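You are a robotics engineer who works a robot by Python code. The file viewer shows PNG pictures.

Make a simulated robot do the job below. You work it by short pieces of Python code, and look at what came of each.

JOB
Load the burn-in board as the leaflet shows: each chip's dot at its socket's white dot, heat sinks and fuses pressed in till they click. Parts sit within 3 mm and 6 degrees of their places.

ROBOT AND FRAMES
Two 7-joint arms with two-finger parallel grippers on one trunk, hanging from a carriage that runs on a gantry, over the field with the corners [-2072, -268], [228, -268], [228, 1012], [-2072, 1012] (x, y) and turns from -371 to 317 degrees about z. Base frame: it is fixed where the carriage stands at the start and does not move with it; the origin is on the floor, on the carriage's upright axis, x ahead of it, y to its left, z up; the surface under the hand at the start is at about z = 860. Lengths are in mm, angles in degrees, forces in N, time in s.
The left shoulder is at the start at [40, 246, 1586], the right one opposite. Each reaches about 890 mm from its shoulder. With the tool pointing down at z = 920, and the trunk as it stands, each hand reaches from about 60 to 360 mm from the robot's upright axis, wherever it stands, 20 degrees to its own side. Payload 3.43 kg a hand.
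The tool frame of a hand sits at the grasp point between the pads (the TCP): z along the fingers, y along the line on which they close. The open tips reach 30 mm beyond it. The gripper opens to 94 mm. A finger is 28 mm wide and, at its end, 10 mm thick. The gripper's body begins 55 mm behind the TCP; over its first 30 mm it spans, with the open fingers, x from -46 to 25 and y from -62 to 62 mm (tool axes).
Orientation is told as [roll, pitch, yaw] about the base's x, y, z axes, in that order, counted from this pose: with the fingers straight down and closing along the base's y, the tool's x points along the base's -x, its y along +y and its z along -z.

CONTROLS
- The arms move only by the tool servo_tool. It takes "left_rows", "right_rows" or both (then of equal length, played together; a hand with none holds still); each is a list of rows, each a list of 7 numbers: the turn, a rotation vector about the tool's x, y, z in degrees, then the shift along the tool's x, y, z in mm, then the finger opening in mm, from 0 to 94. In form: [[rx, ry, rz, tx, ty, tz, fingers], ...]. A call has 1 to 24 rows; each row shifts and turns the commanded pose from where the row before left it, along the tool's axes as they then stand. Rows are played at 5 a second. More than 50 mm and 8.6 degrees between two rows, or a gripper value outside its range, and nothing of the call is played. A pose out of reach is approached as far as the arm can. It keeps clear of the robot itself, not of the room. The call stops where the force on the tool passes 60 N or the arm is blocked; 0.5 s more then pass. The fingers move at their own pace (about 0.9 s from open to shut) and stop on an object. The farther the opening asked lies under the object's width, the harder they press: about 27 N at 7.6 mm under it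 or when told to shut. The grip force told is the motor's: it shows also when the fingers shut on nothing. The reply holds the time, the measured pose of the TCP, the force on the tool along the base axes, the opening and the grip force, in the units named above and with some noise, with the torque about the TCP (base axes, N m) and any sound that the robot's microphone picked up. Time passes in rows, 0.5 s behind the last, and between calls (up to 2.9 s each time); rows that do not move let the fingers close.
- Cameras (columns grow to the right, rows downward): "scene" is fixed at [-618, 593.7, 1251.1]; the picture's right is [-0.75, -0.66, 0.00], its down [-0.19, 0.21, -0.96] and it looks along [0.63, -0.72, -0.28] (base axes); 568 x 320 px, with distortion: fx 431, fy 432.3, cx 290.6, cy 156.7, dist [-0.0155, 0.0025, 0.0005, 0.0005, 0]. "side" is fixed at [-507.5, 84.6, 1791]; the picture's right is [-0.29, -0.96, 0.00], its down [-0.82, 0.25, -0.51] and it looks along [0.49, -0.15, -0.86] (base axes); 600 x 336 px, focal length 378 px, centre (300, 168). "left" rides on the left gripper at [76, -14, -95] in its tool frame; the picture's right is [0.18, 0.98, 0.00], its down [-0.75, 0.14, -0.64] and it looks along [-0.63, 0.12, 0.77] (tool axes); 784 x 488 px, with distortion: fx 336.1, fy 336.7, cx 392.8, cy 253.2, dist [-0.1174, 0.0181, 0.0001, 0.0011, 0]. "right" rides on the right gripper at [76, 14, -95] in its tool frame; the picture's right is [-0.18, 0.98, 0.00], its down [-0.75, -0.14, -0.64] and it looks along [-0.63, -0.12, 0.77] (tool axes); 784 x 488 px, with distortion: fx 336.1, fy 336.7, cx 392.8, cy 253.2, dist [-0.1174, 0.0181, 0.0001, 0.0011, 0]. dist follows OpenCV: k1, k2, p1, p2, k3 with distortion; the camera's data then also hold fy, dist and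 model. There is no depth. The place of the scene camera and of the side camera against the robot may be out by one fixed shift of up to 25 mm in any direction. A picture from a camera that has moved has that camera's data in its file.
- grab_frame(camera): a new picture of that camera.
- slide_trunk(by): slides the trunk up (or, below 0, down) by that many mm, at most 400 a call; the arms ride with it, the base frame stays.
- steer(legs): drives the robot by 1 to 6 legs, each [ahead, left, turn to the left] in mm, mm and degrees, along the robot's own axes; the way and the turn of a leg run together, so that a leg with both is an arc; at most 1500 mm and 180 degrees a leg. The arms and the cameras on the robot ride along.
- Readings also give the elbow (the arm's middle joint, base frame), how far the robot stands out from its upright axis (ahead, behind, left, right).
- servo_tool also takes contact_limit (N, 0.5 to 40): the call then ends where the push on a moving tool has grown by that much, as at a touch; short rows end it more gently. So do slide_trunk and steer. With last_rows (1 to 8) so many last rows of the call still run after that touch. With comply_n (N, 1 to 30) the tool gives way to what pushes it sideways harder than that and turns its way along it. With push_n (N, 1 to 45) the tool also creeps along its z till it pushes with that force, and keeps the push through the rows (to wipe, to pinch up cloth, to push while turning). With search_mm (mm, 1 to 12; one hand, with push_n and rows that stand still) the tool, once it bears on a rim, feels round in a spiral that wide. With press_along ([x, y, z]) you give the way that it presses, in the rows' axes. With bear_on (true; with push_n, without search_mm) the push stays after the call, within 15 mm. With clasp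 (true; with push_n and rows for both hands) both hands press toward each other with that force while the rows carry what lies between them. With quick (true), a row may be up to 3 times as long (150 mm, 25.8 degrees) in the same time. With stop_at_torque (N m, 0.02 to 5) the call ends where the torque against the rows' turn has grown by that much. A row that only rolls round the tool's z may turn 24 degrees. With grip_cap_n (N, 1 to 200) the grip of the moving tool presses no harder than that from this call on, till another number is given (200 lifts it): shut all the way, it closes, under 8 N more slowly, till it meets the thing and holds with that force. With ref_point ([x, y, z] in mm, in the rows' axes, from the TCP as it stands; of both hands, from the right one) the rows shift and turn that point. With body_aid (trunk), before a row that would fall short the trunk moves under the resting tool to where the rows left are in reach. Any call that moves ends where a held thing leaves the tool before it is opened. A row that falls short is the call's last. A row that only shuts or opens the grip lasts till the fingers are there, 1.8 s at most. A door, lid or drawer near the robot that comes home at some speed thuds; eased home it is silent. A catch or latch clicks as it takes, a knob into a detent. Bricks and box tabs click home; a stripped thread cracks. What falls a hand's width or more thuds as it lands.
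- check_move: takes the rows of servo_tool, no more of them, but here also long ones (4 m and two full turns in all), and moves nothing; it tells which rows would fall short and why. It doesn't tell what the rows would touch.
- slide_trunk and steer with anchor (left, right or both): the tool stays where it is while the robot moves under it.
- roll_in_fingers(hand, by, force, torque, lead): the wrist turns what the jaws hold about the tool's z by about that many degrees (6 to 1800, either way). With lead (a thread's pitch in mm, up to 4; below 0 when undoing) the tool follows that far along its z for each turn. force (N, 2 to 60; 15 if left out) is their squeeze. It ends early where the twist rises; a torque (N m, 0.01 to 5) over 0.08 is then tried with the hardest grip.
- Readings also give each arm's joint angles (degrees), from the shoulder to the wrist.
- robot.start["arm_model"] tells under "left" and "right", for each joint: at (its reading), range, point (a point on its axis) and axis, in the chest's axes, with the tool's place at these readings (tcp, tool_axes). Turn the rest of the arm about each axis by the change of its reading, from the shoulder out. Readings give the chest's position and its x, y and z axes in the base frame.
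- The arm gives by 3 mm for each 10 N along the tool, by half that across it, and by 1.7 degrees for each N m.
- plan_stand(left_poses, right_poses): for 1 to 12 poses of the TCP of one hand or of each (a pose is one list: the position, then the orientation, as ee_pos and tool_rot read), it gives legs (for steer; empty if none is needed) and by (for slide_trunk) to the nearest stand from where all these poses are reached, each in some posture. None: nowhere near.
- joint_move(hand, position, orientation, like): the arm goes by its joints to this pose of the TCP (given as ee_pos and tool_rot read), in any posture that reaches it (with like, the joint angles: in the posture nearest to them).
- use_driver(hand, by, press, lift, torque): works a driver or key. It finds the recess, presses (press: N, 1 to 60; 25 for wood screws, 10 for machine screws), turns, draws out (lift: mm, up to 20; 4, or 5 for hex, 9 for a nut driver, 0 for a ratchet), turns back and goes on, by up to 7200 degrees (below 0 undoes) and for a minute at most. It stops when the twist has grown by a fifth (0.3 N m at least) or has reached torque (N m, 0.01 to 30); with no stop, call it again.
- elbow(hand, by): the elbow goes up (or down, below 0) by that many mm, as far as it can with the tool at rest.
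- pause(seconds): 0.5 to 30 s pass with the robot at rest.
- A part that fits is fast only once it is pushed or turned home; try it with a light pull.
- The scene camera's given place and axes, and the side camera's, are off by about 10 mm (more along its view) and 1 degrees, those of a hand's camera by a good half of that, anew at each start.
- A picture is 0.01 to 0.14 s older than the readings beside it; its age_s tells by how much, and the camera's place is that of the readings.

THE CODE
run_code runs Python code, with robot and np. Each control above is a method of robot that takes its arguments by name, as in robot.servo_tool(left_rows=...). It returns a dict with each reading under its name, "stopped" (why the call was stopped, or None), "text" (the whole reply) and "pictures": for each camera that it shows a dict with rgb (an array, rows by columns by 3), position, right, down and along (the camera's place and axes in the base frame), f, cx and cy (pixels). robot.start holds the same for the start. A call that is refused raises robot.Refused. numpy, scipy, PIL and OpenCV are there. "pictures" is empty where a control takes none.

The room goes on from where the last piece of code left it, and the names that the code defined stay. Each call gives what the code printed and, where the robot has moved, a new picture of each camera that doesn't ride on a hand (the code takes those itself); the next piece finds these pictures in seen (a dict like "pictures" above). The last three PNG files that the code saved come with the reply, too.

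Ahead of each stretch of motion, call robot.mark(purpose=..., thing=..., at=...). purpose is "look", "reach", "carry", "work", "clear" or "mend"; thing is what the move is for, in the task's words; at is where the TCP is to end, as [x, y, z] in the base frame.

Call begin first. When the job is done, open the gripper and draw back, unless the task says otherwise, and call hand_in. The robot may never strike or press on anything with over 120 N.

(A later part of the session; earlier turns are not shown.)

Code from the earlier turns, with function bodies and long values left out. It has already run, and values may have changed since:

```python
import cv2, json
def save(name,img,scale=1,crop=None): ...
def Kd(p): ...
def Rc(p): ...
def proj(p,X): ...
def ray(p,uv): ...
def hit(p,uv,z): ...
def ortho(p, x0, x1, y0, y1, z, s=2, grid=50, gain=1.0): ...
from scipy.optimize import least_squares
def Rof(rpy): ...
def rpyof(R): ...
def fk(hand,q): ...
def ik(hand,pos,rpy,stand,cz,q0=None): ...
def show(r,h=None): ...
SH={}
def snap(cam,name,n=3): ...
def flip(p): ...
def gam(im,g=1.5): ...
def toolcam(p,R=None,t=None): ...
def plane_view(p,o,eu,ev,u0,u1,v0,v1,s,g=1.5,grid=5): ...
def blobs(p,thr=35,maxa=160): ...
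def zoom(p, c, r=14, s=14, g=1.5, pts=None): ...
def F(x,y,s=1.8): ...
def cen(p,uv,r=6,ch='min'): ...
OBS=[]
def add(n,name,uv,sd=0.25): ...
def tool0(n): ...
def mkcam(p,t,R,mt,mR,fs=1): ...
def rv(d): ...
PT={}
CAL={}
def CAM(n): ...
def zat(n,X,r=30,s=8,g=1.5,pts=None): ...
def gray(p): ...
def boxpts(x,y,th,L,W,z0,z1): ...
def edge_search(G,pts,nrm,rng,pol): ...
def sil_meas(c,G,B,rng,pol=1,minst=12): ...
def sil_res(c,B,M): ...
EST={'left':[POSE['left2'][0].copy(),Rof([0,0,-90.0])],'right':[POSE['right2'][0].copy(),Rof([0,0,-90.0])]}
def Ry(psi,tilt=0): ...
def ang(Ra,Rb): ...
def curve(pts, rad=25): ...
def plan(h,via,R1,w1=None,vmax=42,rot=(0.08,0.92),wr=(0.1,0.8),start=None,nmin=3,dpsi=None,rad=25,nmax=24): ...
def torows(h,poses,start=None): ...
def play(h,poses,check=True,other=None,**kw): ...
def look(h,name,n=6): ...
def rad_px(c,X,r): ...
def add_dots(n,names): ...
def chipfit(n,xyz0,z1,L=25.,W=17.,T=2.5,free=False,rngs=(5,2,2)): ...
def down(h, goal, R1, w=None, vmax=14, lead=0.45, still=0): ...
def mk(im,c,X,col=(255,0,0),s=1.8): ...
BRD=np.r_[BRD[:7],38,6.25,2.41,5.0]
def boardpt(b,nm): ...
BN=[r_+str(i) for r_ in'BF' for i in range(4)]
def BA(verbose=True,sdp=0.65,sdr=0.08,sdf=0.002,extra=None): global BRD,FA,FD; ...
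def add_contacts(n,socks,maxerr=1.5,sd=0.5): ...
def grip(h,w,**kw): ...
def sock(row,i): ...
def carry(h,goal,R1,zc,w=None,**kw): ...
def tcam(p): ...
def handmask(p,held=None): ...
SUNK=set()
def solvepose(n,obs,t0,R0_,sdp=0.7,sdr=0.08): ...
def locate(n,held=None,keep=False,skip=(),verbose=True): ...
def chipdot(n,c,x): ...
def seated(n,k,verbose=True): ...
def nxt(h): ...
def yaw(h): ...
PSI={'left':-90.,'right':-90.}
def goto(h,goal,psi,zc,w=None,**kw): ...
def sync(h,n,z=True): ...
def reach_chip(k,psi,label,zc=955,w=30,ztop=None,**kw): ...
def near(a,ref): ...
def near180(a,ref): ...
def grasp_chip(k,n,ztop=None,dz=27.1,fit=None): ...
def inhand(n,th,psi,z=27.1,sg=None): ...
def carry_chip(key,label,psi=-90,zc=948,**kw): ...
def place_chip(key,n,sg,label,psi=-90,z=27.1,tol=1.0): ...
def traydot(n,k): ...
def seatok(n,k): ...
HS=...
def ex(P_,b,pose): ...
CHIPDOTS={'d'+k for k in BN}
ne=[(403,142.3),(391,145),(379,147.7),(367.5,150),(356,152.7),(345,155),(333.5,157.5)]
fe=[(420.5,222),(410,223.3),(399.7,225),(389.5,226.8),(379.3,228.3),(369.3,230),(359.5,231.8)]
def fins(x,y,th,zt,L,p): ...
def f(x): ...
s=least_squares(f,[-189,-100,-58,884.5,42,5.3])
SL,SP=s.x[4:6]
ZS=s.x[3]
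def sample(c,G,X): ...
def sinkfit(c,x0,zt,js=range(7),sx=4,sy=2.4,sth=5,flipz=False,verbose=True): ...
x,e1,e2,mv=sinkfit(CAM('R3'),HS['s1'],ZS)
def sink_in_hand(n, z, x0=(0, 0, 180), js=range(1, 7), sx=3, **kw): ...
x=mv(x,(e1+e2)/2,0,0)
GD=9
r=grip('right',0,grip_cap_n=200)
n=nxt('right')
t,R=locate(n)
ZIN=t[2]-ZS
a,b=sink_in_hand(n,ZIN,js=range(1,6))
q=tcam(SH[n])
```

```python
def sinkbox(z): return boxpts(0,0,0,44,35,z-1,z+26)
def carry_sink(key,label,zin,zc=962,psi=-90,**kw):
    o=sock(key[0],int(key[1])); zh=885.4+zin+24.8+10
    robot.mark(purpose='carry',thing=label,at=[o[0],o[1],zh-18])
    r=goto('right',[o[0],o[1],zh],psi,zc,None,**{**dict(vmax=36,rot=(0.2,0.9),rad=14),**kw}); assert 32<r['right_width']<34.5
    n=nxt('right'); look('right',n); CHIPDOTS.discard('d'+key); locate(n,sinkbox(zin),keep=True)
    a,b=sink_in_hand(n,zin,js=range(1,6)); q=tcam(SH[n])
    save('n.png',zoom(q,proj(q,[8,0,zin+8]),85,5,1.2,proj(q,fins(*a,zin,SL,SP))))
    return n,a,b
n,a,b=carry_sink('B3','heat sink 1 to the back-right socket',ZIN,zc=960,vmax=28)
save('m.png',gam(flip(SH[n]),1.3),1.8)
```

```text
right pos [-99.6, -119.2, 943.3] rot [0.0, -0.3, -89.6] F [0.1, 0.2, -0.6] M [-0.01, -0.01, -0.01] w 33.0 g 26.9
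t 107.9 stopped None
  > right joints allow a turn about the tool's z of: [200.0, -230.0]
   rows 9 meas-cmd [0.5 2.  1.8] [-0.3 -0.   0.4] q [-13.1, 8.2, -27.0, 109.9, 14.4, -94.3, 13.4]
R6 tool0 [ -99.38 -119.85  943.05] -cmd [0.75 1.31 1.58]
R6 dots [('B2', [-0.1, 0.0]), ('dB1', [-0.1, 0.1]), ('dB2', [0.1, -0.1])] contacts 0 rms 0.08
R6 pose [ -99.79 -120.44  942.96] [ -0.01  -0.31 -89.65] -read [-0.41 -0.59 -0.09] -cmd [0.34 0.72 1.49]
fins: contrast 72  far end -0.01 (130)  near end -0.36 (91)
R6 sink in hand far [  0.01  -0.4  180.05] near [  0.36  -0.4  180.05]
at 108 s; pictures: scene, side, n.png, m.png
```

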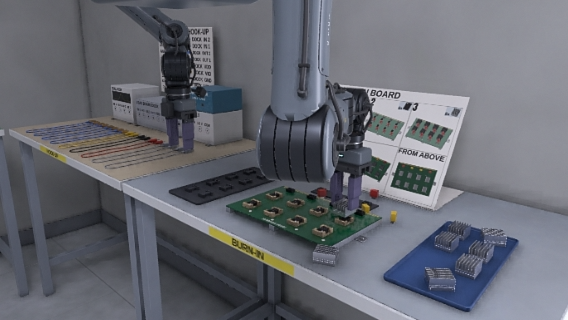

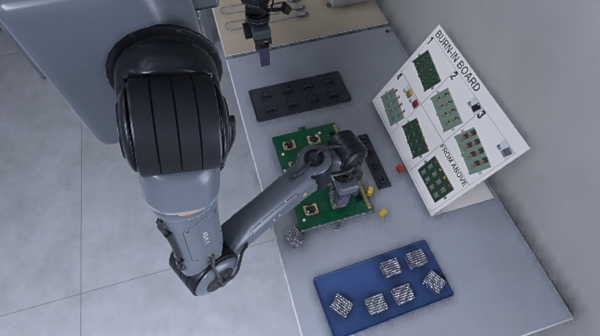

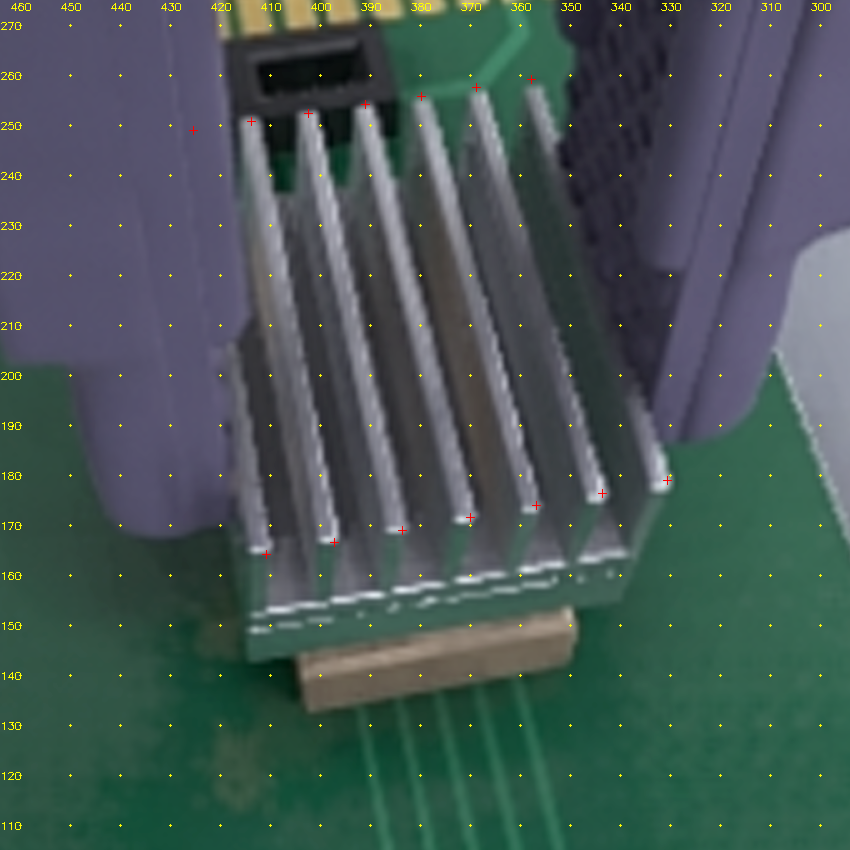

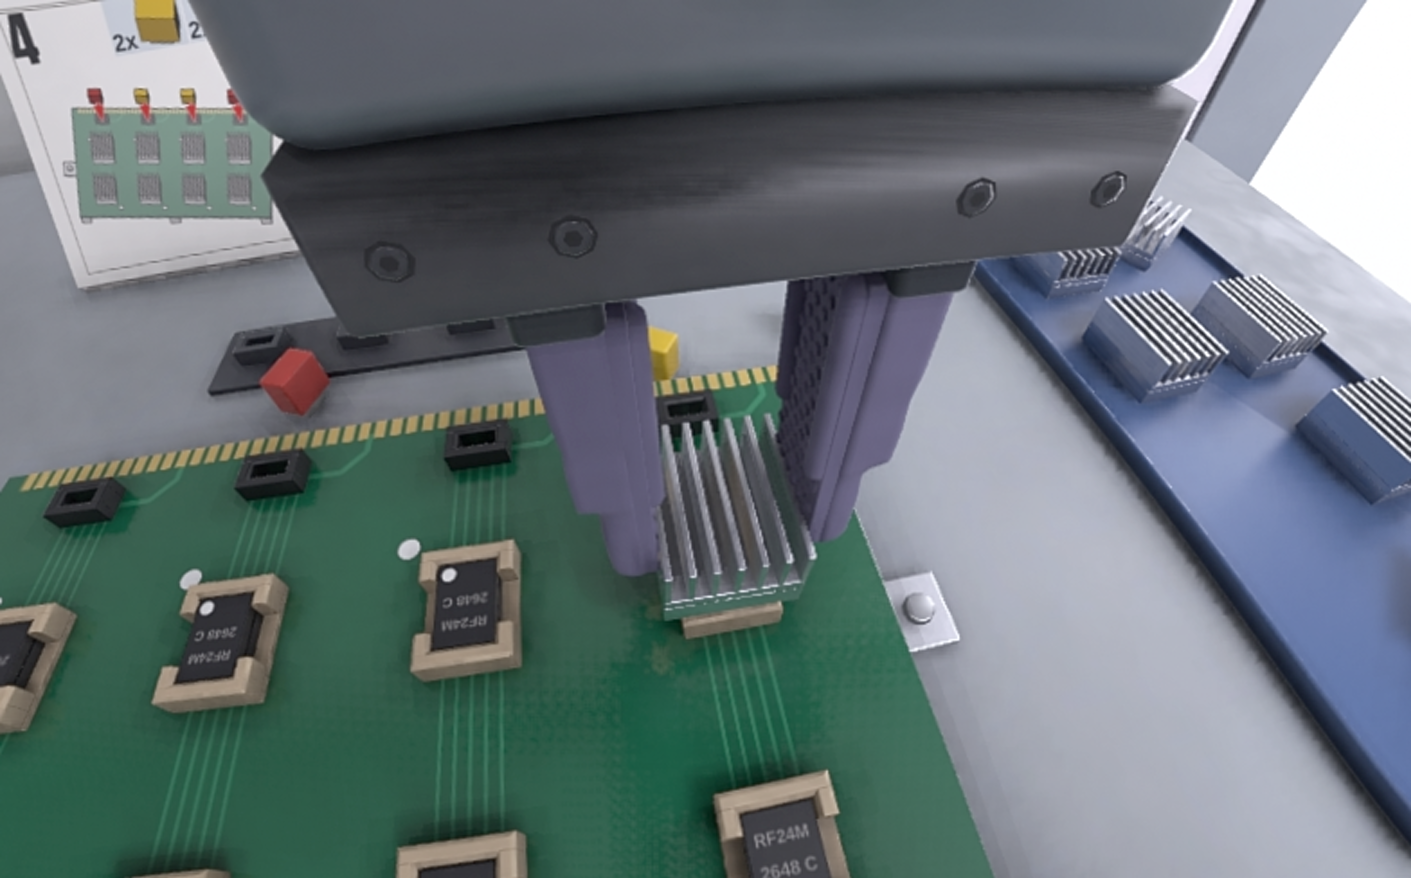

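```python
o=sock('B',3); print(hit(CAM(n),[(402.3,132.7),(349.7,142.7)],o[2])-o)
sync('right',n); R1=Ry(-90); g=o-R1@np.array([0.15,-0.1,0])
t0=EST['right'][0]
zs=[939,935.5,933,931,929.5,928,926.5,925,923.5,922,920.5]
ps=[(np.r_[g[:2],z],R1,0) for z in zs]
r=play('right',ps,contact_limit=6); print(r['text'])
n=nxt('right'); look('right',n); t,R=locate(n,sinkbox(ZIN)); print('bottom z',t[2]-ZIN-24.8)
a,b=sink_in_hand(n,ZIN,js=range(1,6)); q=tcam(SH[n])
save('n.png',zoom(q,proj(q,[8,0,ZIN+8]),85,5,1.2,proj(q,fins(*a,ZIN,SL,SP))))
```

```text
[[ 13.03  17.31   0.  ]
 [-13.97  17.25   0.  ]]
right pos [-100.5, -120.2, 929.4] rot [0.1, 0.3, -90.1] F [-0.6, 0.2, 0.6] M [0.0, 0.01, 0.0] w 32.5 g 26.8
t 110.0 stopped stopped in row 8 (right hand): the force on the tool changed by as much as was asked; the commanded pose now lies on the row's line, as far along as the tool got
  > right joints allow a turn about the tool's z of: [200.0, -250.0]
  > stopped in row 8 (right hand): the force on the tool changed by as much as was asked; the commanded pose now lies on the row's line, as far along as the tool got
   rows 11 meas-cmd [-0.5  1.1  8.9] [ 0.3 -0.1 -0.1] q [-13.1, 7.0, -25.9, 107.2, 14.2, -92.7, 12.7]
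time: 110.0
left_ee_pos: [398.7, -40.3, 1001.0]
left_tool_rot: [0.3, 0.0, 90.2]
left_ft_force: [-0.1, 0.0, -0.2]
left_moment: [0.0, 0.0, -0.02]
left_width: 60.2
left_finger_force: 0.0
left_joint angles: [75.9, 80.1, -122.5, 125.9, -50.8, -27.0, -53.2]
left_elbow: [605.9, 80.9, 1433.6]
right_ee_pos: [-100.5, -120.2, 929.4]
right_tool_rot: [0.1, 0.3, -90.1]
right_ft_force: [-0.6, 0.2, 0.6]
right_moment: [0.0, 0.01, 0.0]
right_width: 32.5
right_finger_force: 26.8
right_joint angles: [-13.1, 7.0, -25.9, 107.2, 14.2, -92.7, 12.7]
right_elbow: [-244.4, 208.5, 1135.3]
right joints allow a turn about the tool's z of: [200.0, -250.0]
trunk travel left (down, up): [-624.0, 157.0]
robot x, y, heading: [28.3, 193.5, -90.2]
stands out: [367.0, 94.0, 650.0, 340.0]
chest position: [28.0, 198.8, 1471.6]
chest axes: [[0.0006, -1.0, 0.0], [1.0, 0.0006, 0.0], [0.0, 0.0, 1.0]]
stopped in row 8 (right hand): the force on the tool changed by as much as was asked; the commanded pose now lies on the row's line, as far along as the tool got
R7 tool0 [-100.78 -120.79  929.24] -cmd [-0.75  0.52  8.74]
R7 dots [('dB1', [-0.2, 0.1]), ('dB2', [0.2, -0.0])] contacts 0 rms 0.16
R7 pose [-100.61 -121.28  928.97] [  0.13   0.32 -90.15] -read [ 0.17 -0.49 -0.27] -cmd [-0.58  0.03  8.47]
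bottom z 882.8956367434168
fins: contrast 77  far end -0.21 (104)  near end -0.16 (87)
R7 sink in hand far [  0.21  -0.3  179.75] near [  0.16  -0.3  179.75]
at 110 s; pictures: scene, side, n.png
```

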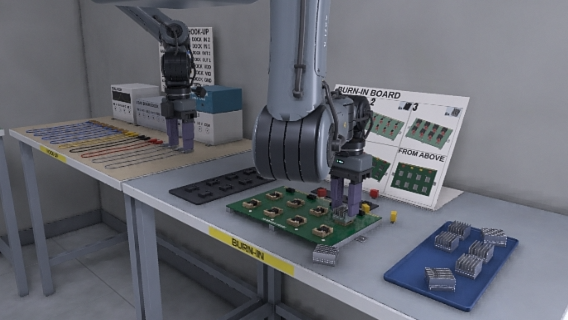

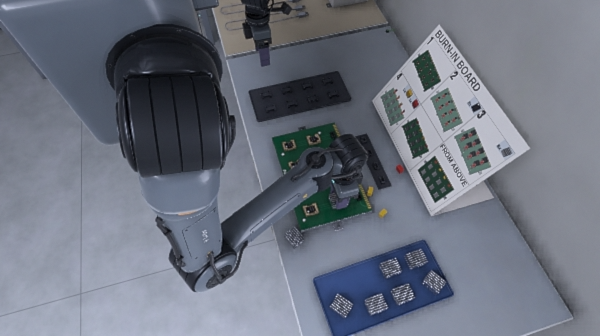

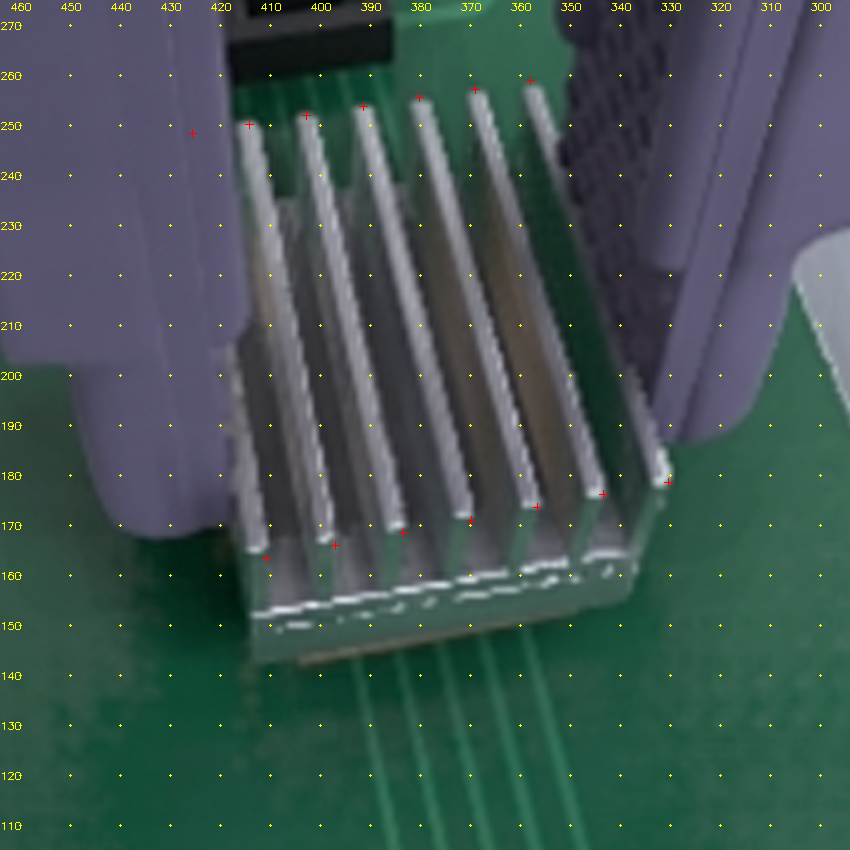

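```python
sync('right',n); EST['right'][1]=Ry(-90)
robot.mark(purpose='work',thing='press heat sink 1 in till it clicks',at=[g[0],g[1],924])
t,R=EST['right']
r=play('right',[(t,R,0)]*4,check=False,push_n=20); print(r['text'])
n=nxt('right'); look('right',n); t,R=locate(n,sinkbox(ZIN)); print('bottom z',t[2]-ZIN-24.8)
a,b=sink_in_hand(n,ZIN,js=range(1,6)); q=tcam(SH[n])
save('n.png',zoom(q,proj(q,[8,0,ZIN+8]),85,5,1.2,proj(q,fins(*a,ZIN,SL,SP))))
```

```text
right pos [-100.9, -120.5, 922.8] rot [0.1, 0.4, -90.1] F [-1.7, 5.8, 20.4] M [0.17, 0.09, -0.05] w 32.5 g 26.6
t 111.2 stopped None
  > right joints allow a turn about the tool's z of: [210.0, -260.0]
  > heard: snap
   rows 4 meas-cmd [-0.3  0.8 -6.2] [ 0.4 -0.1 -0.1] q [-13.1, 6.6, -25.8, 106.1, 14.2, -91.6, 12.6]
time: 111.2
left_ee_pos: [398.8, -40.0, 1001.1]
left_tool_rot: [0.3, 0.0, 90.2]
left_ft_force: [0.3, 0.7, -0.4]
left_mean force: [0.06, -0.11, 0.12]
left_moment: [0.0, 0.0, -0.01]
left_width: 60.2
left_finger_force: 0.2
left_joint angles: [75.8, 80.0, -122.5, 125.8, -50.6, -27.0, -53.3]
left_elbow: [602.4, 83.5, 1433.4]
right_ee_pos: [-100.9, -120.5, 922.8]
right_tool_rot: [0.1, 0.4, -90.1]
right_ft_force: [-1.7, 5.8, 20.4]
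right_mean force: [-1.13, 3.8, 11.53]
right_moment: [0.17, 0.09, -0.05]
right_width: 32.5
right_finger_force: 26.6
right_joint angles: [-13.1, 6.6, -25.8, 106.1, 14.2, -91.6, 12.6]
right_elbow: [-244.6, 206.1, 1138.6]
right joints allow a turn about the tool's z of: [210.0, -260.0]
trunk travel left (down, up): [-624.0, 157.0]
robot x, y, heading: [28.3, 193.6, -90.2]
stands out: [366.0, 94.0, 650.0, 338.0]
chest position: [27.5, 199.1, 1471.8]
chest axes: [[0.0005, -1.0, -0.0003], [1.0, 0.0005, -0.0006], [0.0006, -0.0003, 1.0]]
heard: snap
R8 tool0 [-100.08 -120.4   922.42] -cmd [ 0.53  0.87 -6.54]
R8 dots [('dB1', [-0.1, 0.0]), ('dB2', [0.1, 0.0])] contacts 0 rms 0.06
R8 pose [-100.21 -121.04  922.42] [  0.04   0.4  -90.2 ] -read [-0.13 -0.64  0.  ] -cmd [ 0.4   0.23 -6.54]
bottom z 876.35316087655
fins: contrast 75  far end 0.16 (100)  near end 0.20 (90)
R8 sink in hand far [ -0.16  -0.3  179.75] near [ -0.2   -0.3  179.75]
at 111 s; pictures: scene, side, n.png
```

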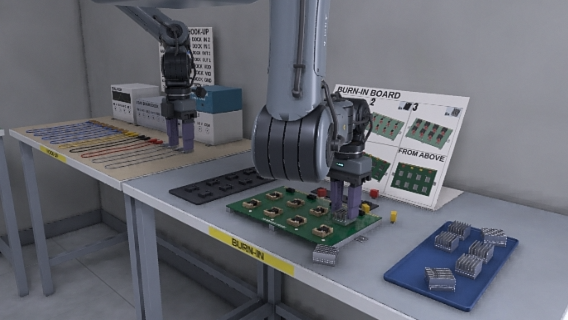

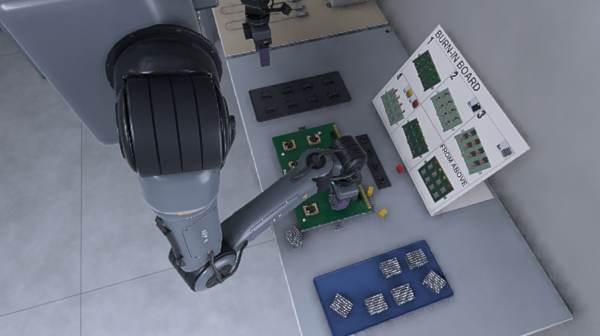

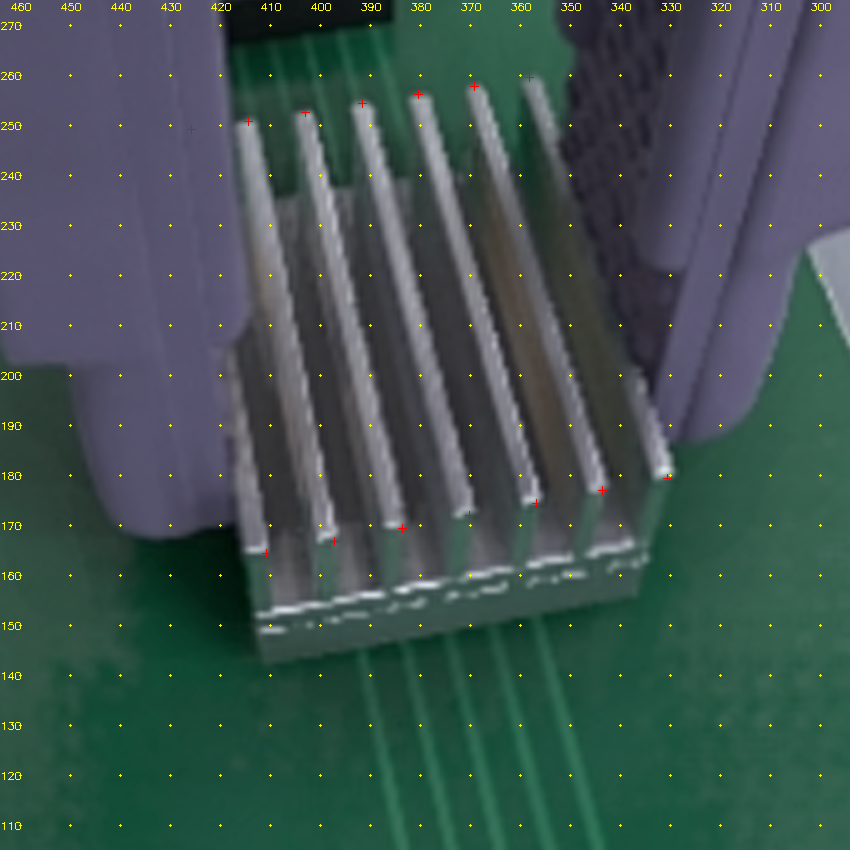

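```python
sync('right',n); EST['right'][1]=Ry(-90)
robot.mark(purpose='work',thing='check heat sink 1 with a light pull',at=[g[0],g[1],923])
t,R=EST['right']
r=play('right',[(t+[0,0,1.0],R,0),(t+[0,0,2.0],R,0),(t+[0,0,2.0],R,0)],check=False)
n=nxt('right'); look('right',n,3); t,R=locate(n,sinkbox(ZIN)); print('bottom z',t[2]-ZIN-24.8)
```

```text
right pos [-100.9, -120.5, 922.8] rot [0.1, 0.4, -90.1] F [-1.5, 3.8, 11.8] M [0.11, 0.04, -0.08] w 32.4 g 26.9
t 111.8 stopped None
  > right joints allow a turn about the tool's z of: [210.0, -260.0]
   rows 3 meas-cmd [-0.7  0.5 -1.6] [ 0.4 -0.1 -0.1] q [-13.2, 6.7, -25.8, 106.1, 14.2, -91.6, 12.6]
R9 tool0 [-100.08 -120.4   922.42] -cmd [ 0.13  0.64 -2.  ]
R9 dots [('dB1', [-0.1, 0.1]), ('dB2', [0.1, -0.0])] contacts 0 rms 0.09
R9 pose [-100.22 -121.13  922.32] [  0.04   0.39 -90.21] -read [-0.14 -0.72 -0.1 ] -cmd [-0.01 -0.08 -2.1 ]
bottom z 876.2493851861833
at 112 s; pictures: scene, side
```

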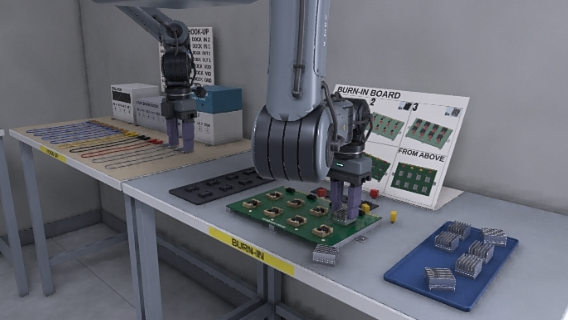

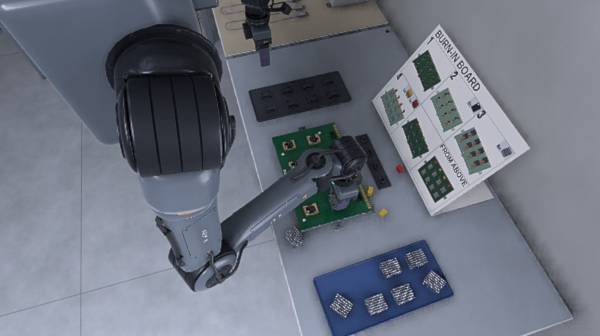

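```python
t,R=EST['right']
r=play('right',[(t+[0,0,2.2],R,0),(t+[0,0,4.2],R,0),(t+[0,0,4.2],R,0),(t+[0,0,4.2],R,0)],check=False); print(r.get('right_mean force'))
n=nxt('right'); look('right',n,3); t,R=locate(n,sinkbox(ZIN)); print('bottom z',t[2]-ZIN-24.8)
```

```text
right pos [-100.9, -120.4, 922.8] rot [0.1, 0.4, -90.1] F [-1.7, 1.2, 0.1] M [0.08, 0.09, -0.05] w 32.4 g 26.3
t 112.7 stopped None
  > right joints allow a turn about the tool's z of: [210.0, -250.0]
   rows 4 meas-cmd [-0.7  0.6 -5.8] [ 0.4 -0.1 -0.1] q [-13.2, 6.7, -25.8, 106.2, 14.2, -91.6, 12.7]
[-1.34, 1.29, 0.72]
R10 tool0 [-100.08 -120.3   922.37] -cmd [ 0.13  0.74 -6.25]
R10 dots [('dB1', [-0.1, 0.1]), ('dB2', [0.1, -0.0])] contacts 0 rms 0.08
R10 pose [-100.27 -121.07  922.35] [  0.04   0.37 -90.21] -read [-0.18 -0.76 -0.02] -cmd [-0.05 -0.02 -6.27]
bottom z 876.284692132691
at 113 s; pictures: scene, side
```

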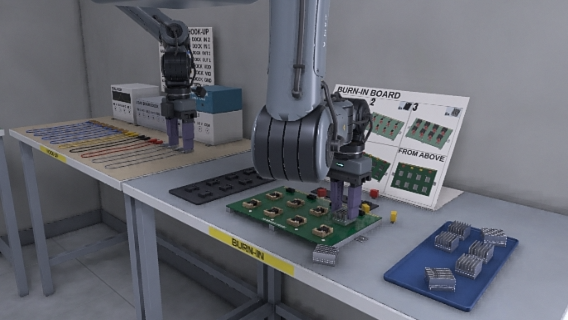

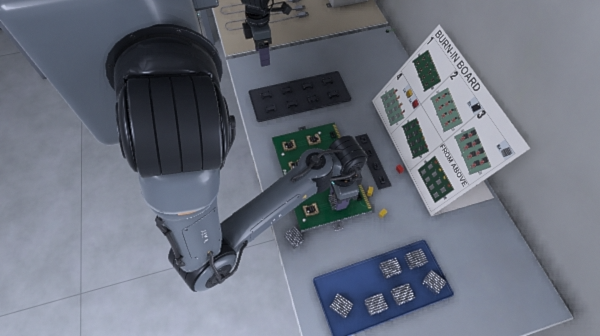

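```python
t,R=EST['right']
r=play('right',[(t+[0,0,1.3],R,0)]*3,check=False); print(r.get('right_mean force'))
n=nxt('right'); look('right',n,3); t,R=locate(n,sinkbox(ZIN)); print('bottom z',t[2]-ZIN-24.8)
assert r['right_mean force'][2]<-2 and t[2]<923.3
robot.mark(purpose='clear',thing='heat sink 1 on its socket',at=[g[0],g[1],924])
r=grip('right',46); SUNK.add('B3')
n=nxt('right'); look('right',n,4); t,R=locate(n,sinkbox(ZIN))
c=CAM(n); o=sock('B',3)
for z in(901,901.5,902): 
    x,e1,e2,mv=sinkfit(c,[o[0],o[1],-90],z,js=range(1,7),sx=3); print(z,mv(x,e1,0,0)-[o[0],o[1],-90])
save('n.png',zat(n,o+[0,0,20],85,5,1.2))
```

```text
right pos [-100.9, -120.4, 922.8] rot [0.1, 0.4, -90.1] F [-2.1, 0.6, -3.0] M [0.07, 0.06, -0.06] w 32.4 g 26.9
t 113.4 stopped None
  > right joints allow a turn about the tool's z of: [210.0, -250.0]
   rows 3 meas-cmd [-0.7  0.6 -7.1] [ 0.4 -0.1 -0.1] q [-13.2, 6.7, -25.9, 106.2, 14.2, -91.6, 12.7]
[-1.66, 1.1, -3.0]
R11 tool0 [-100.03 -120.25  922.37] -cmd [ 0.18  0.79 -7.55]
R11 dots [('dB1', [-0.1, 0.1]), ('dB2', [0.1, -0.0])] contacts 0 rms 0.08
R11 pose [-100.25 -121.07  922.34] [  0.03   0.37 -90.21] -read [-0.22 -0.82 -0.03] -cmd [-0.04 -0.03 -7.58]
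bottom z 876.2720589860113
right pos [-98.5, -121.7, 923.8] rot [0.1, 0.3, -90.1] F [-0.2, -0.1, 0.6] M [-0.02, -0.01, -0.02] w 45.8 g 0.1
t 114.6 stopped None
  > right joints allow a turn about the tool's z of: [210.0, -250.0]
   rows 1 meas-cmd [ 1.7 -0.7 -6.1] [ 0.3 -0.1 -0.1] q [-13.1, 6.8, -26.0, 106.3, 14.2, -91.8, 12.8]
R12 tool0 [ -98.63 -121.69  923.39] -cmd [ 1.58 -0.64 -6.53]
R12 dots [('dB1', [0.0, 0.2]), ('dB2', [-0.1, -0.1])] contacts 0 rms 0.1
R12 pose [ -99.18 -122.2   923.41] [  0.07   0.3  -90.18] -read [-0.55 -0.51  0.02] -cmd [ 1.03 -1.15 -6.51]
fins: contrast 86  far end -0.09 (113)  near end -0.13 (123)
901 [-0.2   0.09  0.2 ]
fins: contrast 87  far end -0.50 (114)  near end -0.35 (127)
901.5 [-0.1  0.5  0.2]
fins: contrast 88  far end -0.92 (112)  near end -0.53 (127)
902 [-0.1   0.92  0.05]
at 115 s; pictures: scene, side, n.png
```

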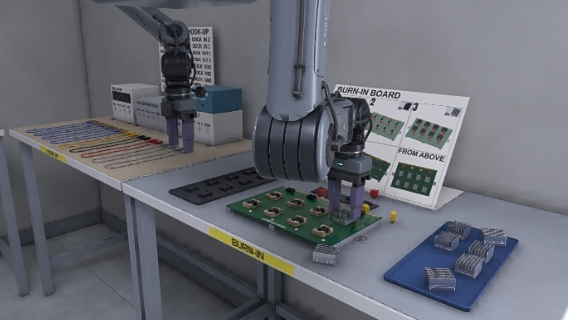

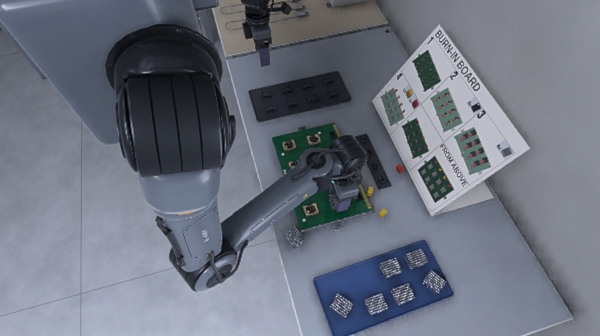

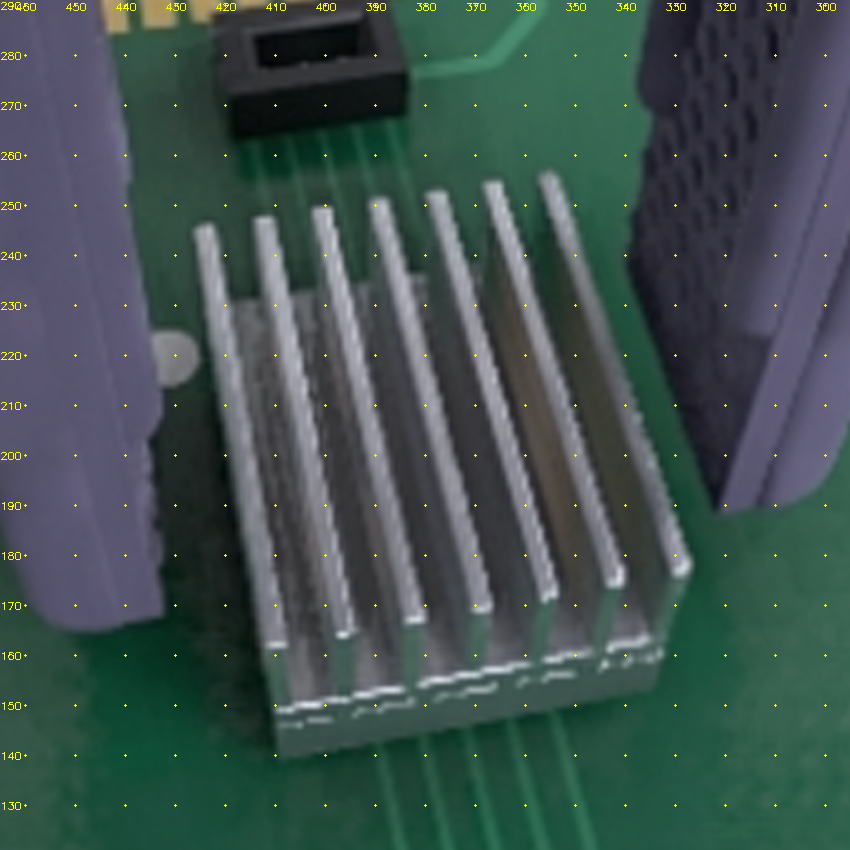

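```python
ZSEAT=901.05
def reach_sink(k,label,psi=None,zc=960,**kw):
    x,y,th,zt=HS[k]; psi=th if psi is None else psi
    robot.mark(purpose='reach',thing=label,at=[x,y,zt+21])
    goto('right',[x,y,zt+30+13],psi,zc,46,**{**dict(vmax=42,rot=(0.12,0.92),rad=16),**kw})
    n=nxt('right'); look('right',n); locate(n,keep=True)
    c=CAM(n); xx,e1,e2,mv=sinkfit(c,[x,y,psi],zt); a=mv(xx,e1,0,0); b=mv(xx,e2,0,0); print('far',a,'near',b,'expected',[x,y,psi])
    save('n.png',zat(n,[x,y,zt],70,5,1.2,fins(*a,zt,SL,SP))); return n,a,b
sync('right',n); EST['right'][1]=Ry(-90)
xx,e1,e2,mv=sinkfit(CAM('L28'),[-154.5,19,-157],ZS,js=range(0,4),sx=5); print(xx,mv(xx,e1,0,0),mv(xx,e2,0,0))
print(hit(CAM('L28'),[F(965,736),F(799,786)],ZS))
```

```text
fins: contrast 110  far end 3.31 (76)  near end 3.99 (100)
[-155.01   20.2  -156.35] [-158.05   18.87 -156.35] [-158.66   18.6  -156.35]
[[-170.6    -3.99  884.4 ]
 [-133.2    12.3   884.4 ]]
at 115 s; pictures: none, as the robot has not moved
```

```python
HS['s2']=[-158.2,18.7,-156.4,ZS]
n,a,b=reach_sink('s2','heat sink 2 (at the board\'s front corner)')
save('m.png',gam(flip(SH[n]),1.3),1.4)
```

```text
right pos [-159.2, 20.3, 926.4] rot [0.1, 0.1, -156.5] F [-0.6, -0.3, -0.2] M [0.01, -0.04, 0.02] w 45.8 g 0.1
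t 117.6 stopped None
  > right joints allow a turn about the tool's z of: [160.0, -330.0]
   rows 13 meas-cmd [-1.   1.6 -1. ] [-0.05 -0.13 -0.1 ] q [-36.9, 14.4, -27.0, 122.9, 41.0, -81.9, 55.8]
R13 tool0 [-158.48   20.85  926.67] -cmd [-0.28  2.15 -0.73]
R13 dots [('F3', [-0.0, 0.1]), ('dF3', [0.1, -0.0])] contacts 0 rms 0.05
R13 pose [-158.69   20.08  927.11] [   0.11    0.17 -156.54] -read [-0.21 -0.77  0.44] -cmd [-0.49  1.38 -0.29]
fins: contrast 90  far end -1.13 (94)  near end 0.11 (61)
far [-157.01   18.79 -156.35] near [-158.14   18.29 -156.35] expected [-158.2, 18.7, -156.4]
at 118 s; pictures: scene, side, n.png, m.png
```

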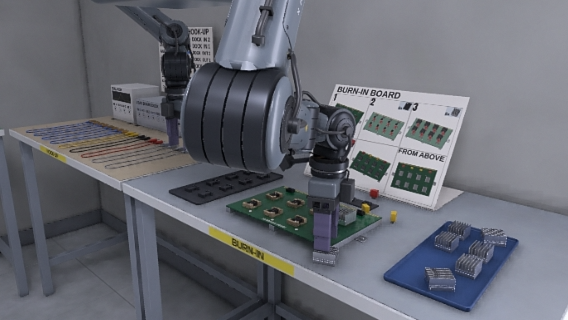

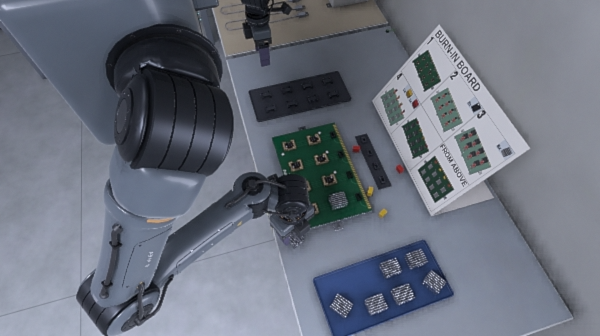

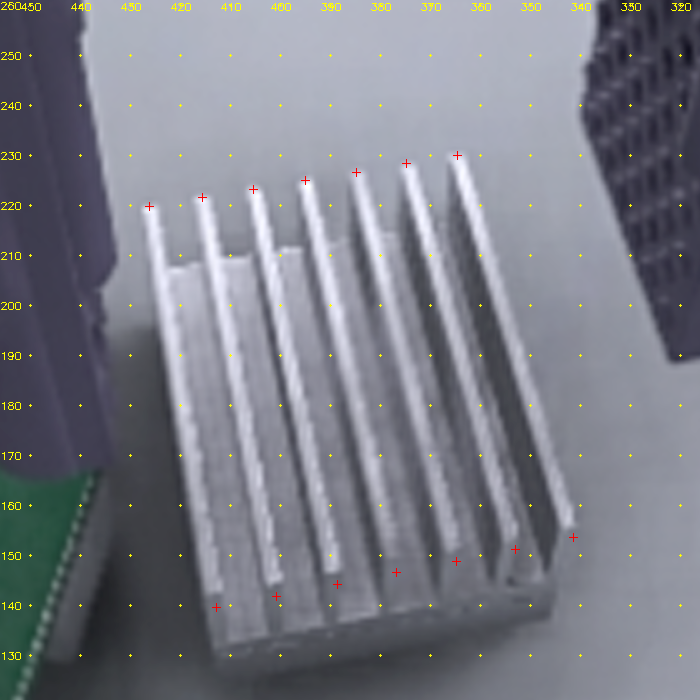

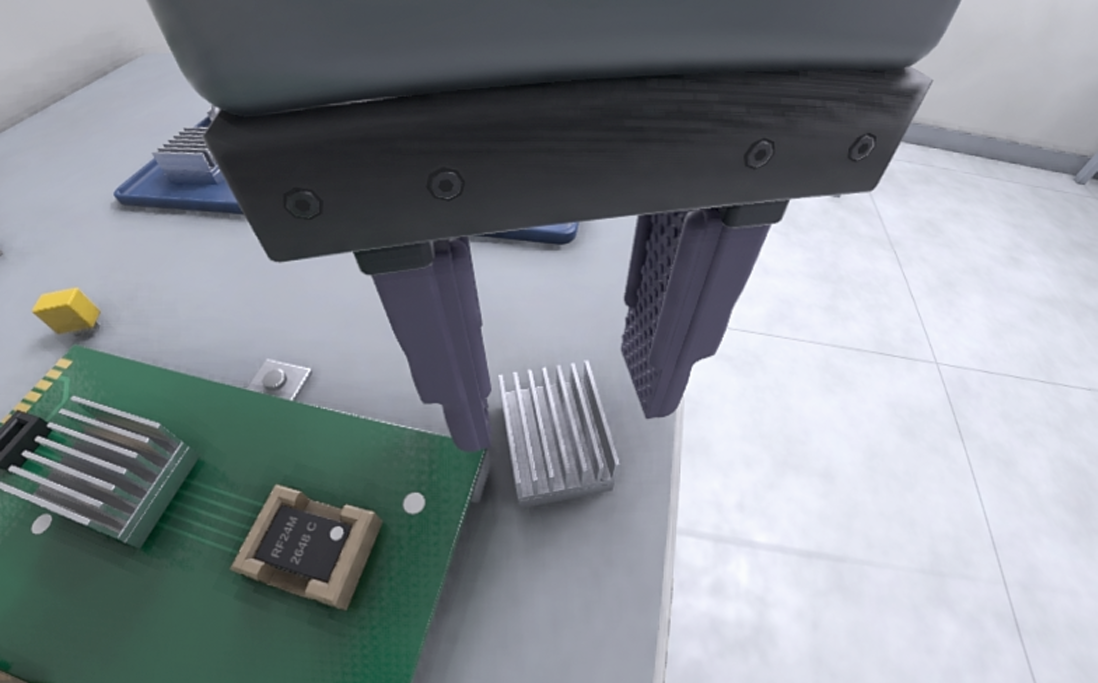

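```python
def grasp_sink(k,n,x,gd=9):
    zt=HS[k][3]; sync('right',n)
    r=play('right',down('right',[x[0],x[1],zt+30-gd],Ry(x[2]),vmax=8)); PSI['right']=x[2]
    n=nxt('right'); look('right',n,3); t,R=locate(n,verbose=False); zin=(t[2]+EST['right'][0][2])/2-zt
    a,b=sink_in_hand(n,zin,js=range(7)); assert np.abs(a[:2]).max()<2.5 and abs(a[2]-180)<4 and r['right_ft_force'][2]<3
    r=grip('right',0); assert 32<r['right_width']<34.5
    print('zin',zin); return zin
zin=grasp_sink('s2',n,(a+b)/2,7.5)
n,a,b=carry_sink('B2','heat sink 2 to the third back socket',zin,zc=964,rot=(0.22,0.92))
```

```text
right pos [-155.9, 17.4, 906.1] rot [-0.4, -0.1, -156.4] F [-0.5, 0.4, -0.3] M [0.0, 0.04, -0.02] w 45.8 g 0.1
t 118.8 stopped None
  > right joints allow a turn about the tool's z of: [80.0, -360.0]
   rows 4 meas-cmd [ 1.7 -1.1 -0.8] [ 0.33  0.25 -0.05] q [-36.8, 10.4, -24.4, 118.8, 38.9, -79.4, 53.7]
R14 tool0 [-156.58   17.65  906.52] -cmd [ 0.99 -0.89 -0.38]
R14 pose [-157.19   17.65  906.76] [  -0.37   -0.08 -156.47] -read [-0.6   0.01  0.24] -cmd [ 0.39 -0.88 -0.13]
fins: contrast 92  far end -0.88 (95)  near end 0.35 (59)
R14 sink in hand far [  0.88  -0.8  179.75] near [ -0.35  -0.8  179.75]
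right pos [-156.1, 17.3, 906.0] rot [-0.3, 0.0, -156.5] F [0.1, -1.2, -0.9] M [0.0, -0.02, -0.01] w 32.7 g 27.4
t 120.0 stopped None
  > right joints allow a turn about the tool's z of: [80.0, -360.0]
   rows 1 meas-cmd [ 1.5 -1.2 -0.9] [ 0.27  0.12 -0.15] q [-36.8, 10.4, -24.4, 118.8, 38.8, -79.4, 53.7]
zin 22.43257581905584
right pos [-27.6, -122.4, 943.4] rot [0.0, 0.4, -90.0] F [0.5, -0.1, -0.6] M [0.01, 0.0, 0.01] w 32.7 g 27.3
t 123.2 stopped None
  > right joints allow a turn about the tool's z of: [190.0, -220.0]
   rows 14 meas-cmd [ 0.5 -1.2  0.8] [ 0.4  0.  -0. ] q [-6.3, 6.5, -38.3, 104.1, 14.9, -95.6, 23.9]
R15 tool0 [ -27.3  -121.97  942.59] -cmd [ 0.84 -0.81 -0.05]
R15 dots [('B1', [-0.0, 0.0]), ('dB0', [-0.1, -0.1]), ('dB1', [0.1, -0.0]), ('dF3', [-0.0, -0.0])] contacts 0 rms 0.07
R15 pose [ -27.57 -121.67  942.4 ] [ -0.     0.39 -90.05] -read [-0.27  0.3  -0.19] -cmd [ 0.57 -0.51 -0.24]
fins: contrast 65  far end -1.04 (121)  near end -0.57 (82)
R15 sink in hand far [  1.04   0.31 180.5 ] near [  0.57   0.3  180.5 ]
at 123 s; pictures: scene, side, n.png
```

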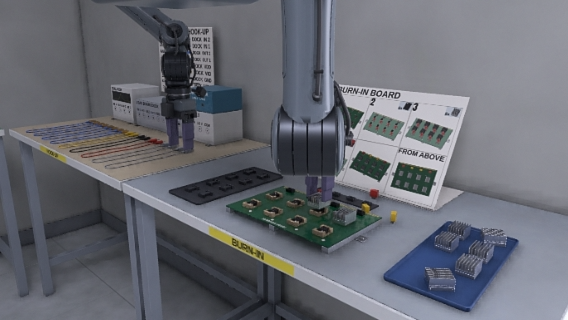

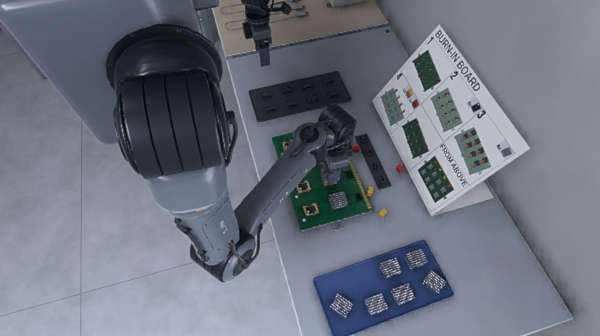

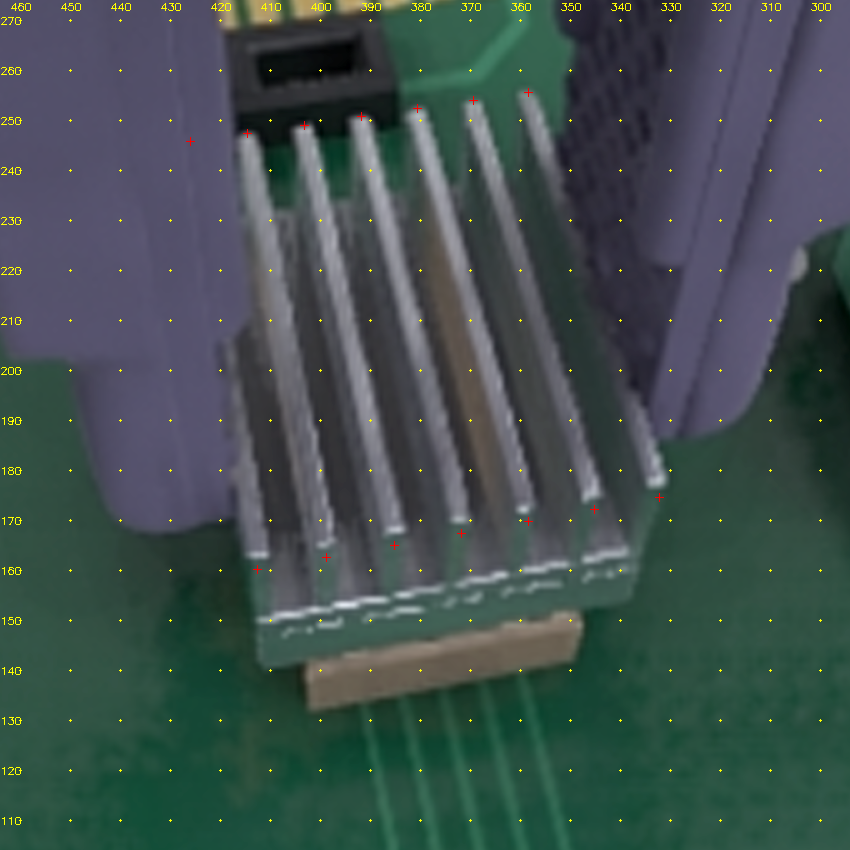

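```python
def press_sink(key,n,a,b,zin,label,psi=-90):
    o=sock(key[0],int(key[1])); d=np.array([(a[0]+b[0])/2,0.3*a[1]-0.05,0]); assert abs(a[0]-b[0])<1.6 and abs(d[0])<3 and abs(a[1])<1
    sync('right',n); R1=Ry(psi); g=o-R1@d; zs=ZSEAT+zin; t0=EST['right'][0]
    robot.mark(purpose='work',thing='press %s in till it clicks'%label,at=[g[0],g[1],zs])
    Z=[t0[2]-3,t0[2]-6.5]+list(np.linspace(t0[2]-6.5,zs-6,7)[1:])
    ps=[(np.r_[g[:2],z],R1,0) for z in Z]; ps.append(ps[-1])
    r=play('right',ps,contact_limit=30)
    assert r['stopped'] is None and 'snap' in r['text'],'no snap'
    Fz=r['right_ft_force'][2]; assert 10<Fz<28
    robot.mark(purpose='work',thing='check %s with a light pull'%label,at=[g[0],g[1],zs])
    t,R=EST['right']; up=0.305*(Fz+4.0)
    r=play('right',[(t+[0,0,up*f],R,0) for f in(.45,.85,1,1,1)],check=False); Fp=r['right_mean force'][2]; print('pull',Fp)
    n=nxt('right'); look('right',n,3); t,R=locate(n,sinkbox(zin),verbose=False); print('top z',t[2]-zin)
    assert Fp<-1.5 and abs(t[2]-zin-ZSEAT)<1.3
    robot.mark(purpose='clear',thing=label+' on its socket',at=[g[0],g[1],zs+1])
    r=grip('right',46); SUNK.add(key)
    n=nxt('right'); look('right',n,4); locate(n,sinkbox(zin),verbose=False)
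    x,e1,e2,mv=sinkfit(CAM(n),[o[0],o[1],psi],ZSEAT,js=range(1,7),sx=3); print(key,'sink off',mv(x,e1,0,0)-[o[0],o[1],psi])
    save('m.png',zat(n,o+[0,0,20],85,4,1.2)); sync('right',n); EST['right'][1]=Ry(psi); return n
n=press_sink('B2',n,a,b,zin,'heat sink 2')
for k,vs in{'s3':['right2','right1'],'s4':['right1','R3'],'s5':['right2','R3','R6'],'s6':['right2','R3','R6'],'s7':['right1','R3'],'s8':['right1','left2','R3']}.items():
    for v in vs:
        for z in(886.0,):
            xx,e1,e2,mv=sinkfit(CAM(v),HS[k],z,verbose=False); print(k,v,z,mv(xx,e1,0,0),mv(xx,e2,0,0))
```

```text
right pos [-26.0, -120.8, 924.6] rot [0.2, -0.1, -90.2] F [0.2, 6.8, 20.1] M [0.18, 0.05, -0.02] w 32.7 g 27.0
t 125.3 stopped None
  > right joints allow a turn about the tool's z of: [200.0, -270.0]
  > heard: snap
   rows 9 meas-cmd [2.2 1.2 7.1] [-0.1 -0.2 -0.2] q [-6.9, 6.0, -37.7, 101.4, 14.7, -92.3, 23.4]
right pos [-26.0, -120.6, 924.5] rot [0.2, -0.2, -90.2] F [1.0, 1.6, -1.0] M [0.07, -0.03, 0.0] w 32.7 g 26.8
t 126.4 stopped None
  > right joints allow a turn about the tool's z of: [200.0, -270.0]
   rows 5 meas-cmd [ 2.2  1.4 -0.3] [-0.2 -0.2 -0.2] q [-7.0, 6.2, -37.8, 101.6, 14.8, -92.1, 23.5]
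pull -0.61
R16 tool0 [ -27.37 -120.89  924.21] -cmd [ 0.81  1.07 -0.63]
R16 pose [ -28.29 -120.67  924.36] [  0.09  -0.19 -90.05] -read [-0.93  0.22  0.15] -cmd [-0.11  1.29 -0.48]
top z 901.9236886517674
Traceback (most recent call last):
  File "code64", line 21, in <module>
    n=press_sink('B2',n,a,b,zin,'heat sink 2')
  File "code64", line 15, in press_sink
    assert Fp<-1.5 and abs(t[2]-zin-ZSEAT)<1.3
           ^^^^^^^^^^^^^^^^^^^^^^^^^^^^^^^^^^^
AssertionError
at 126 s; pictures: scene, side
```

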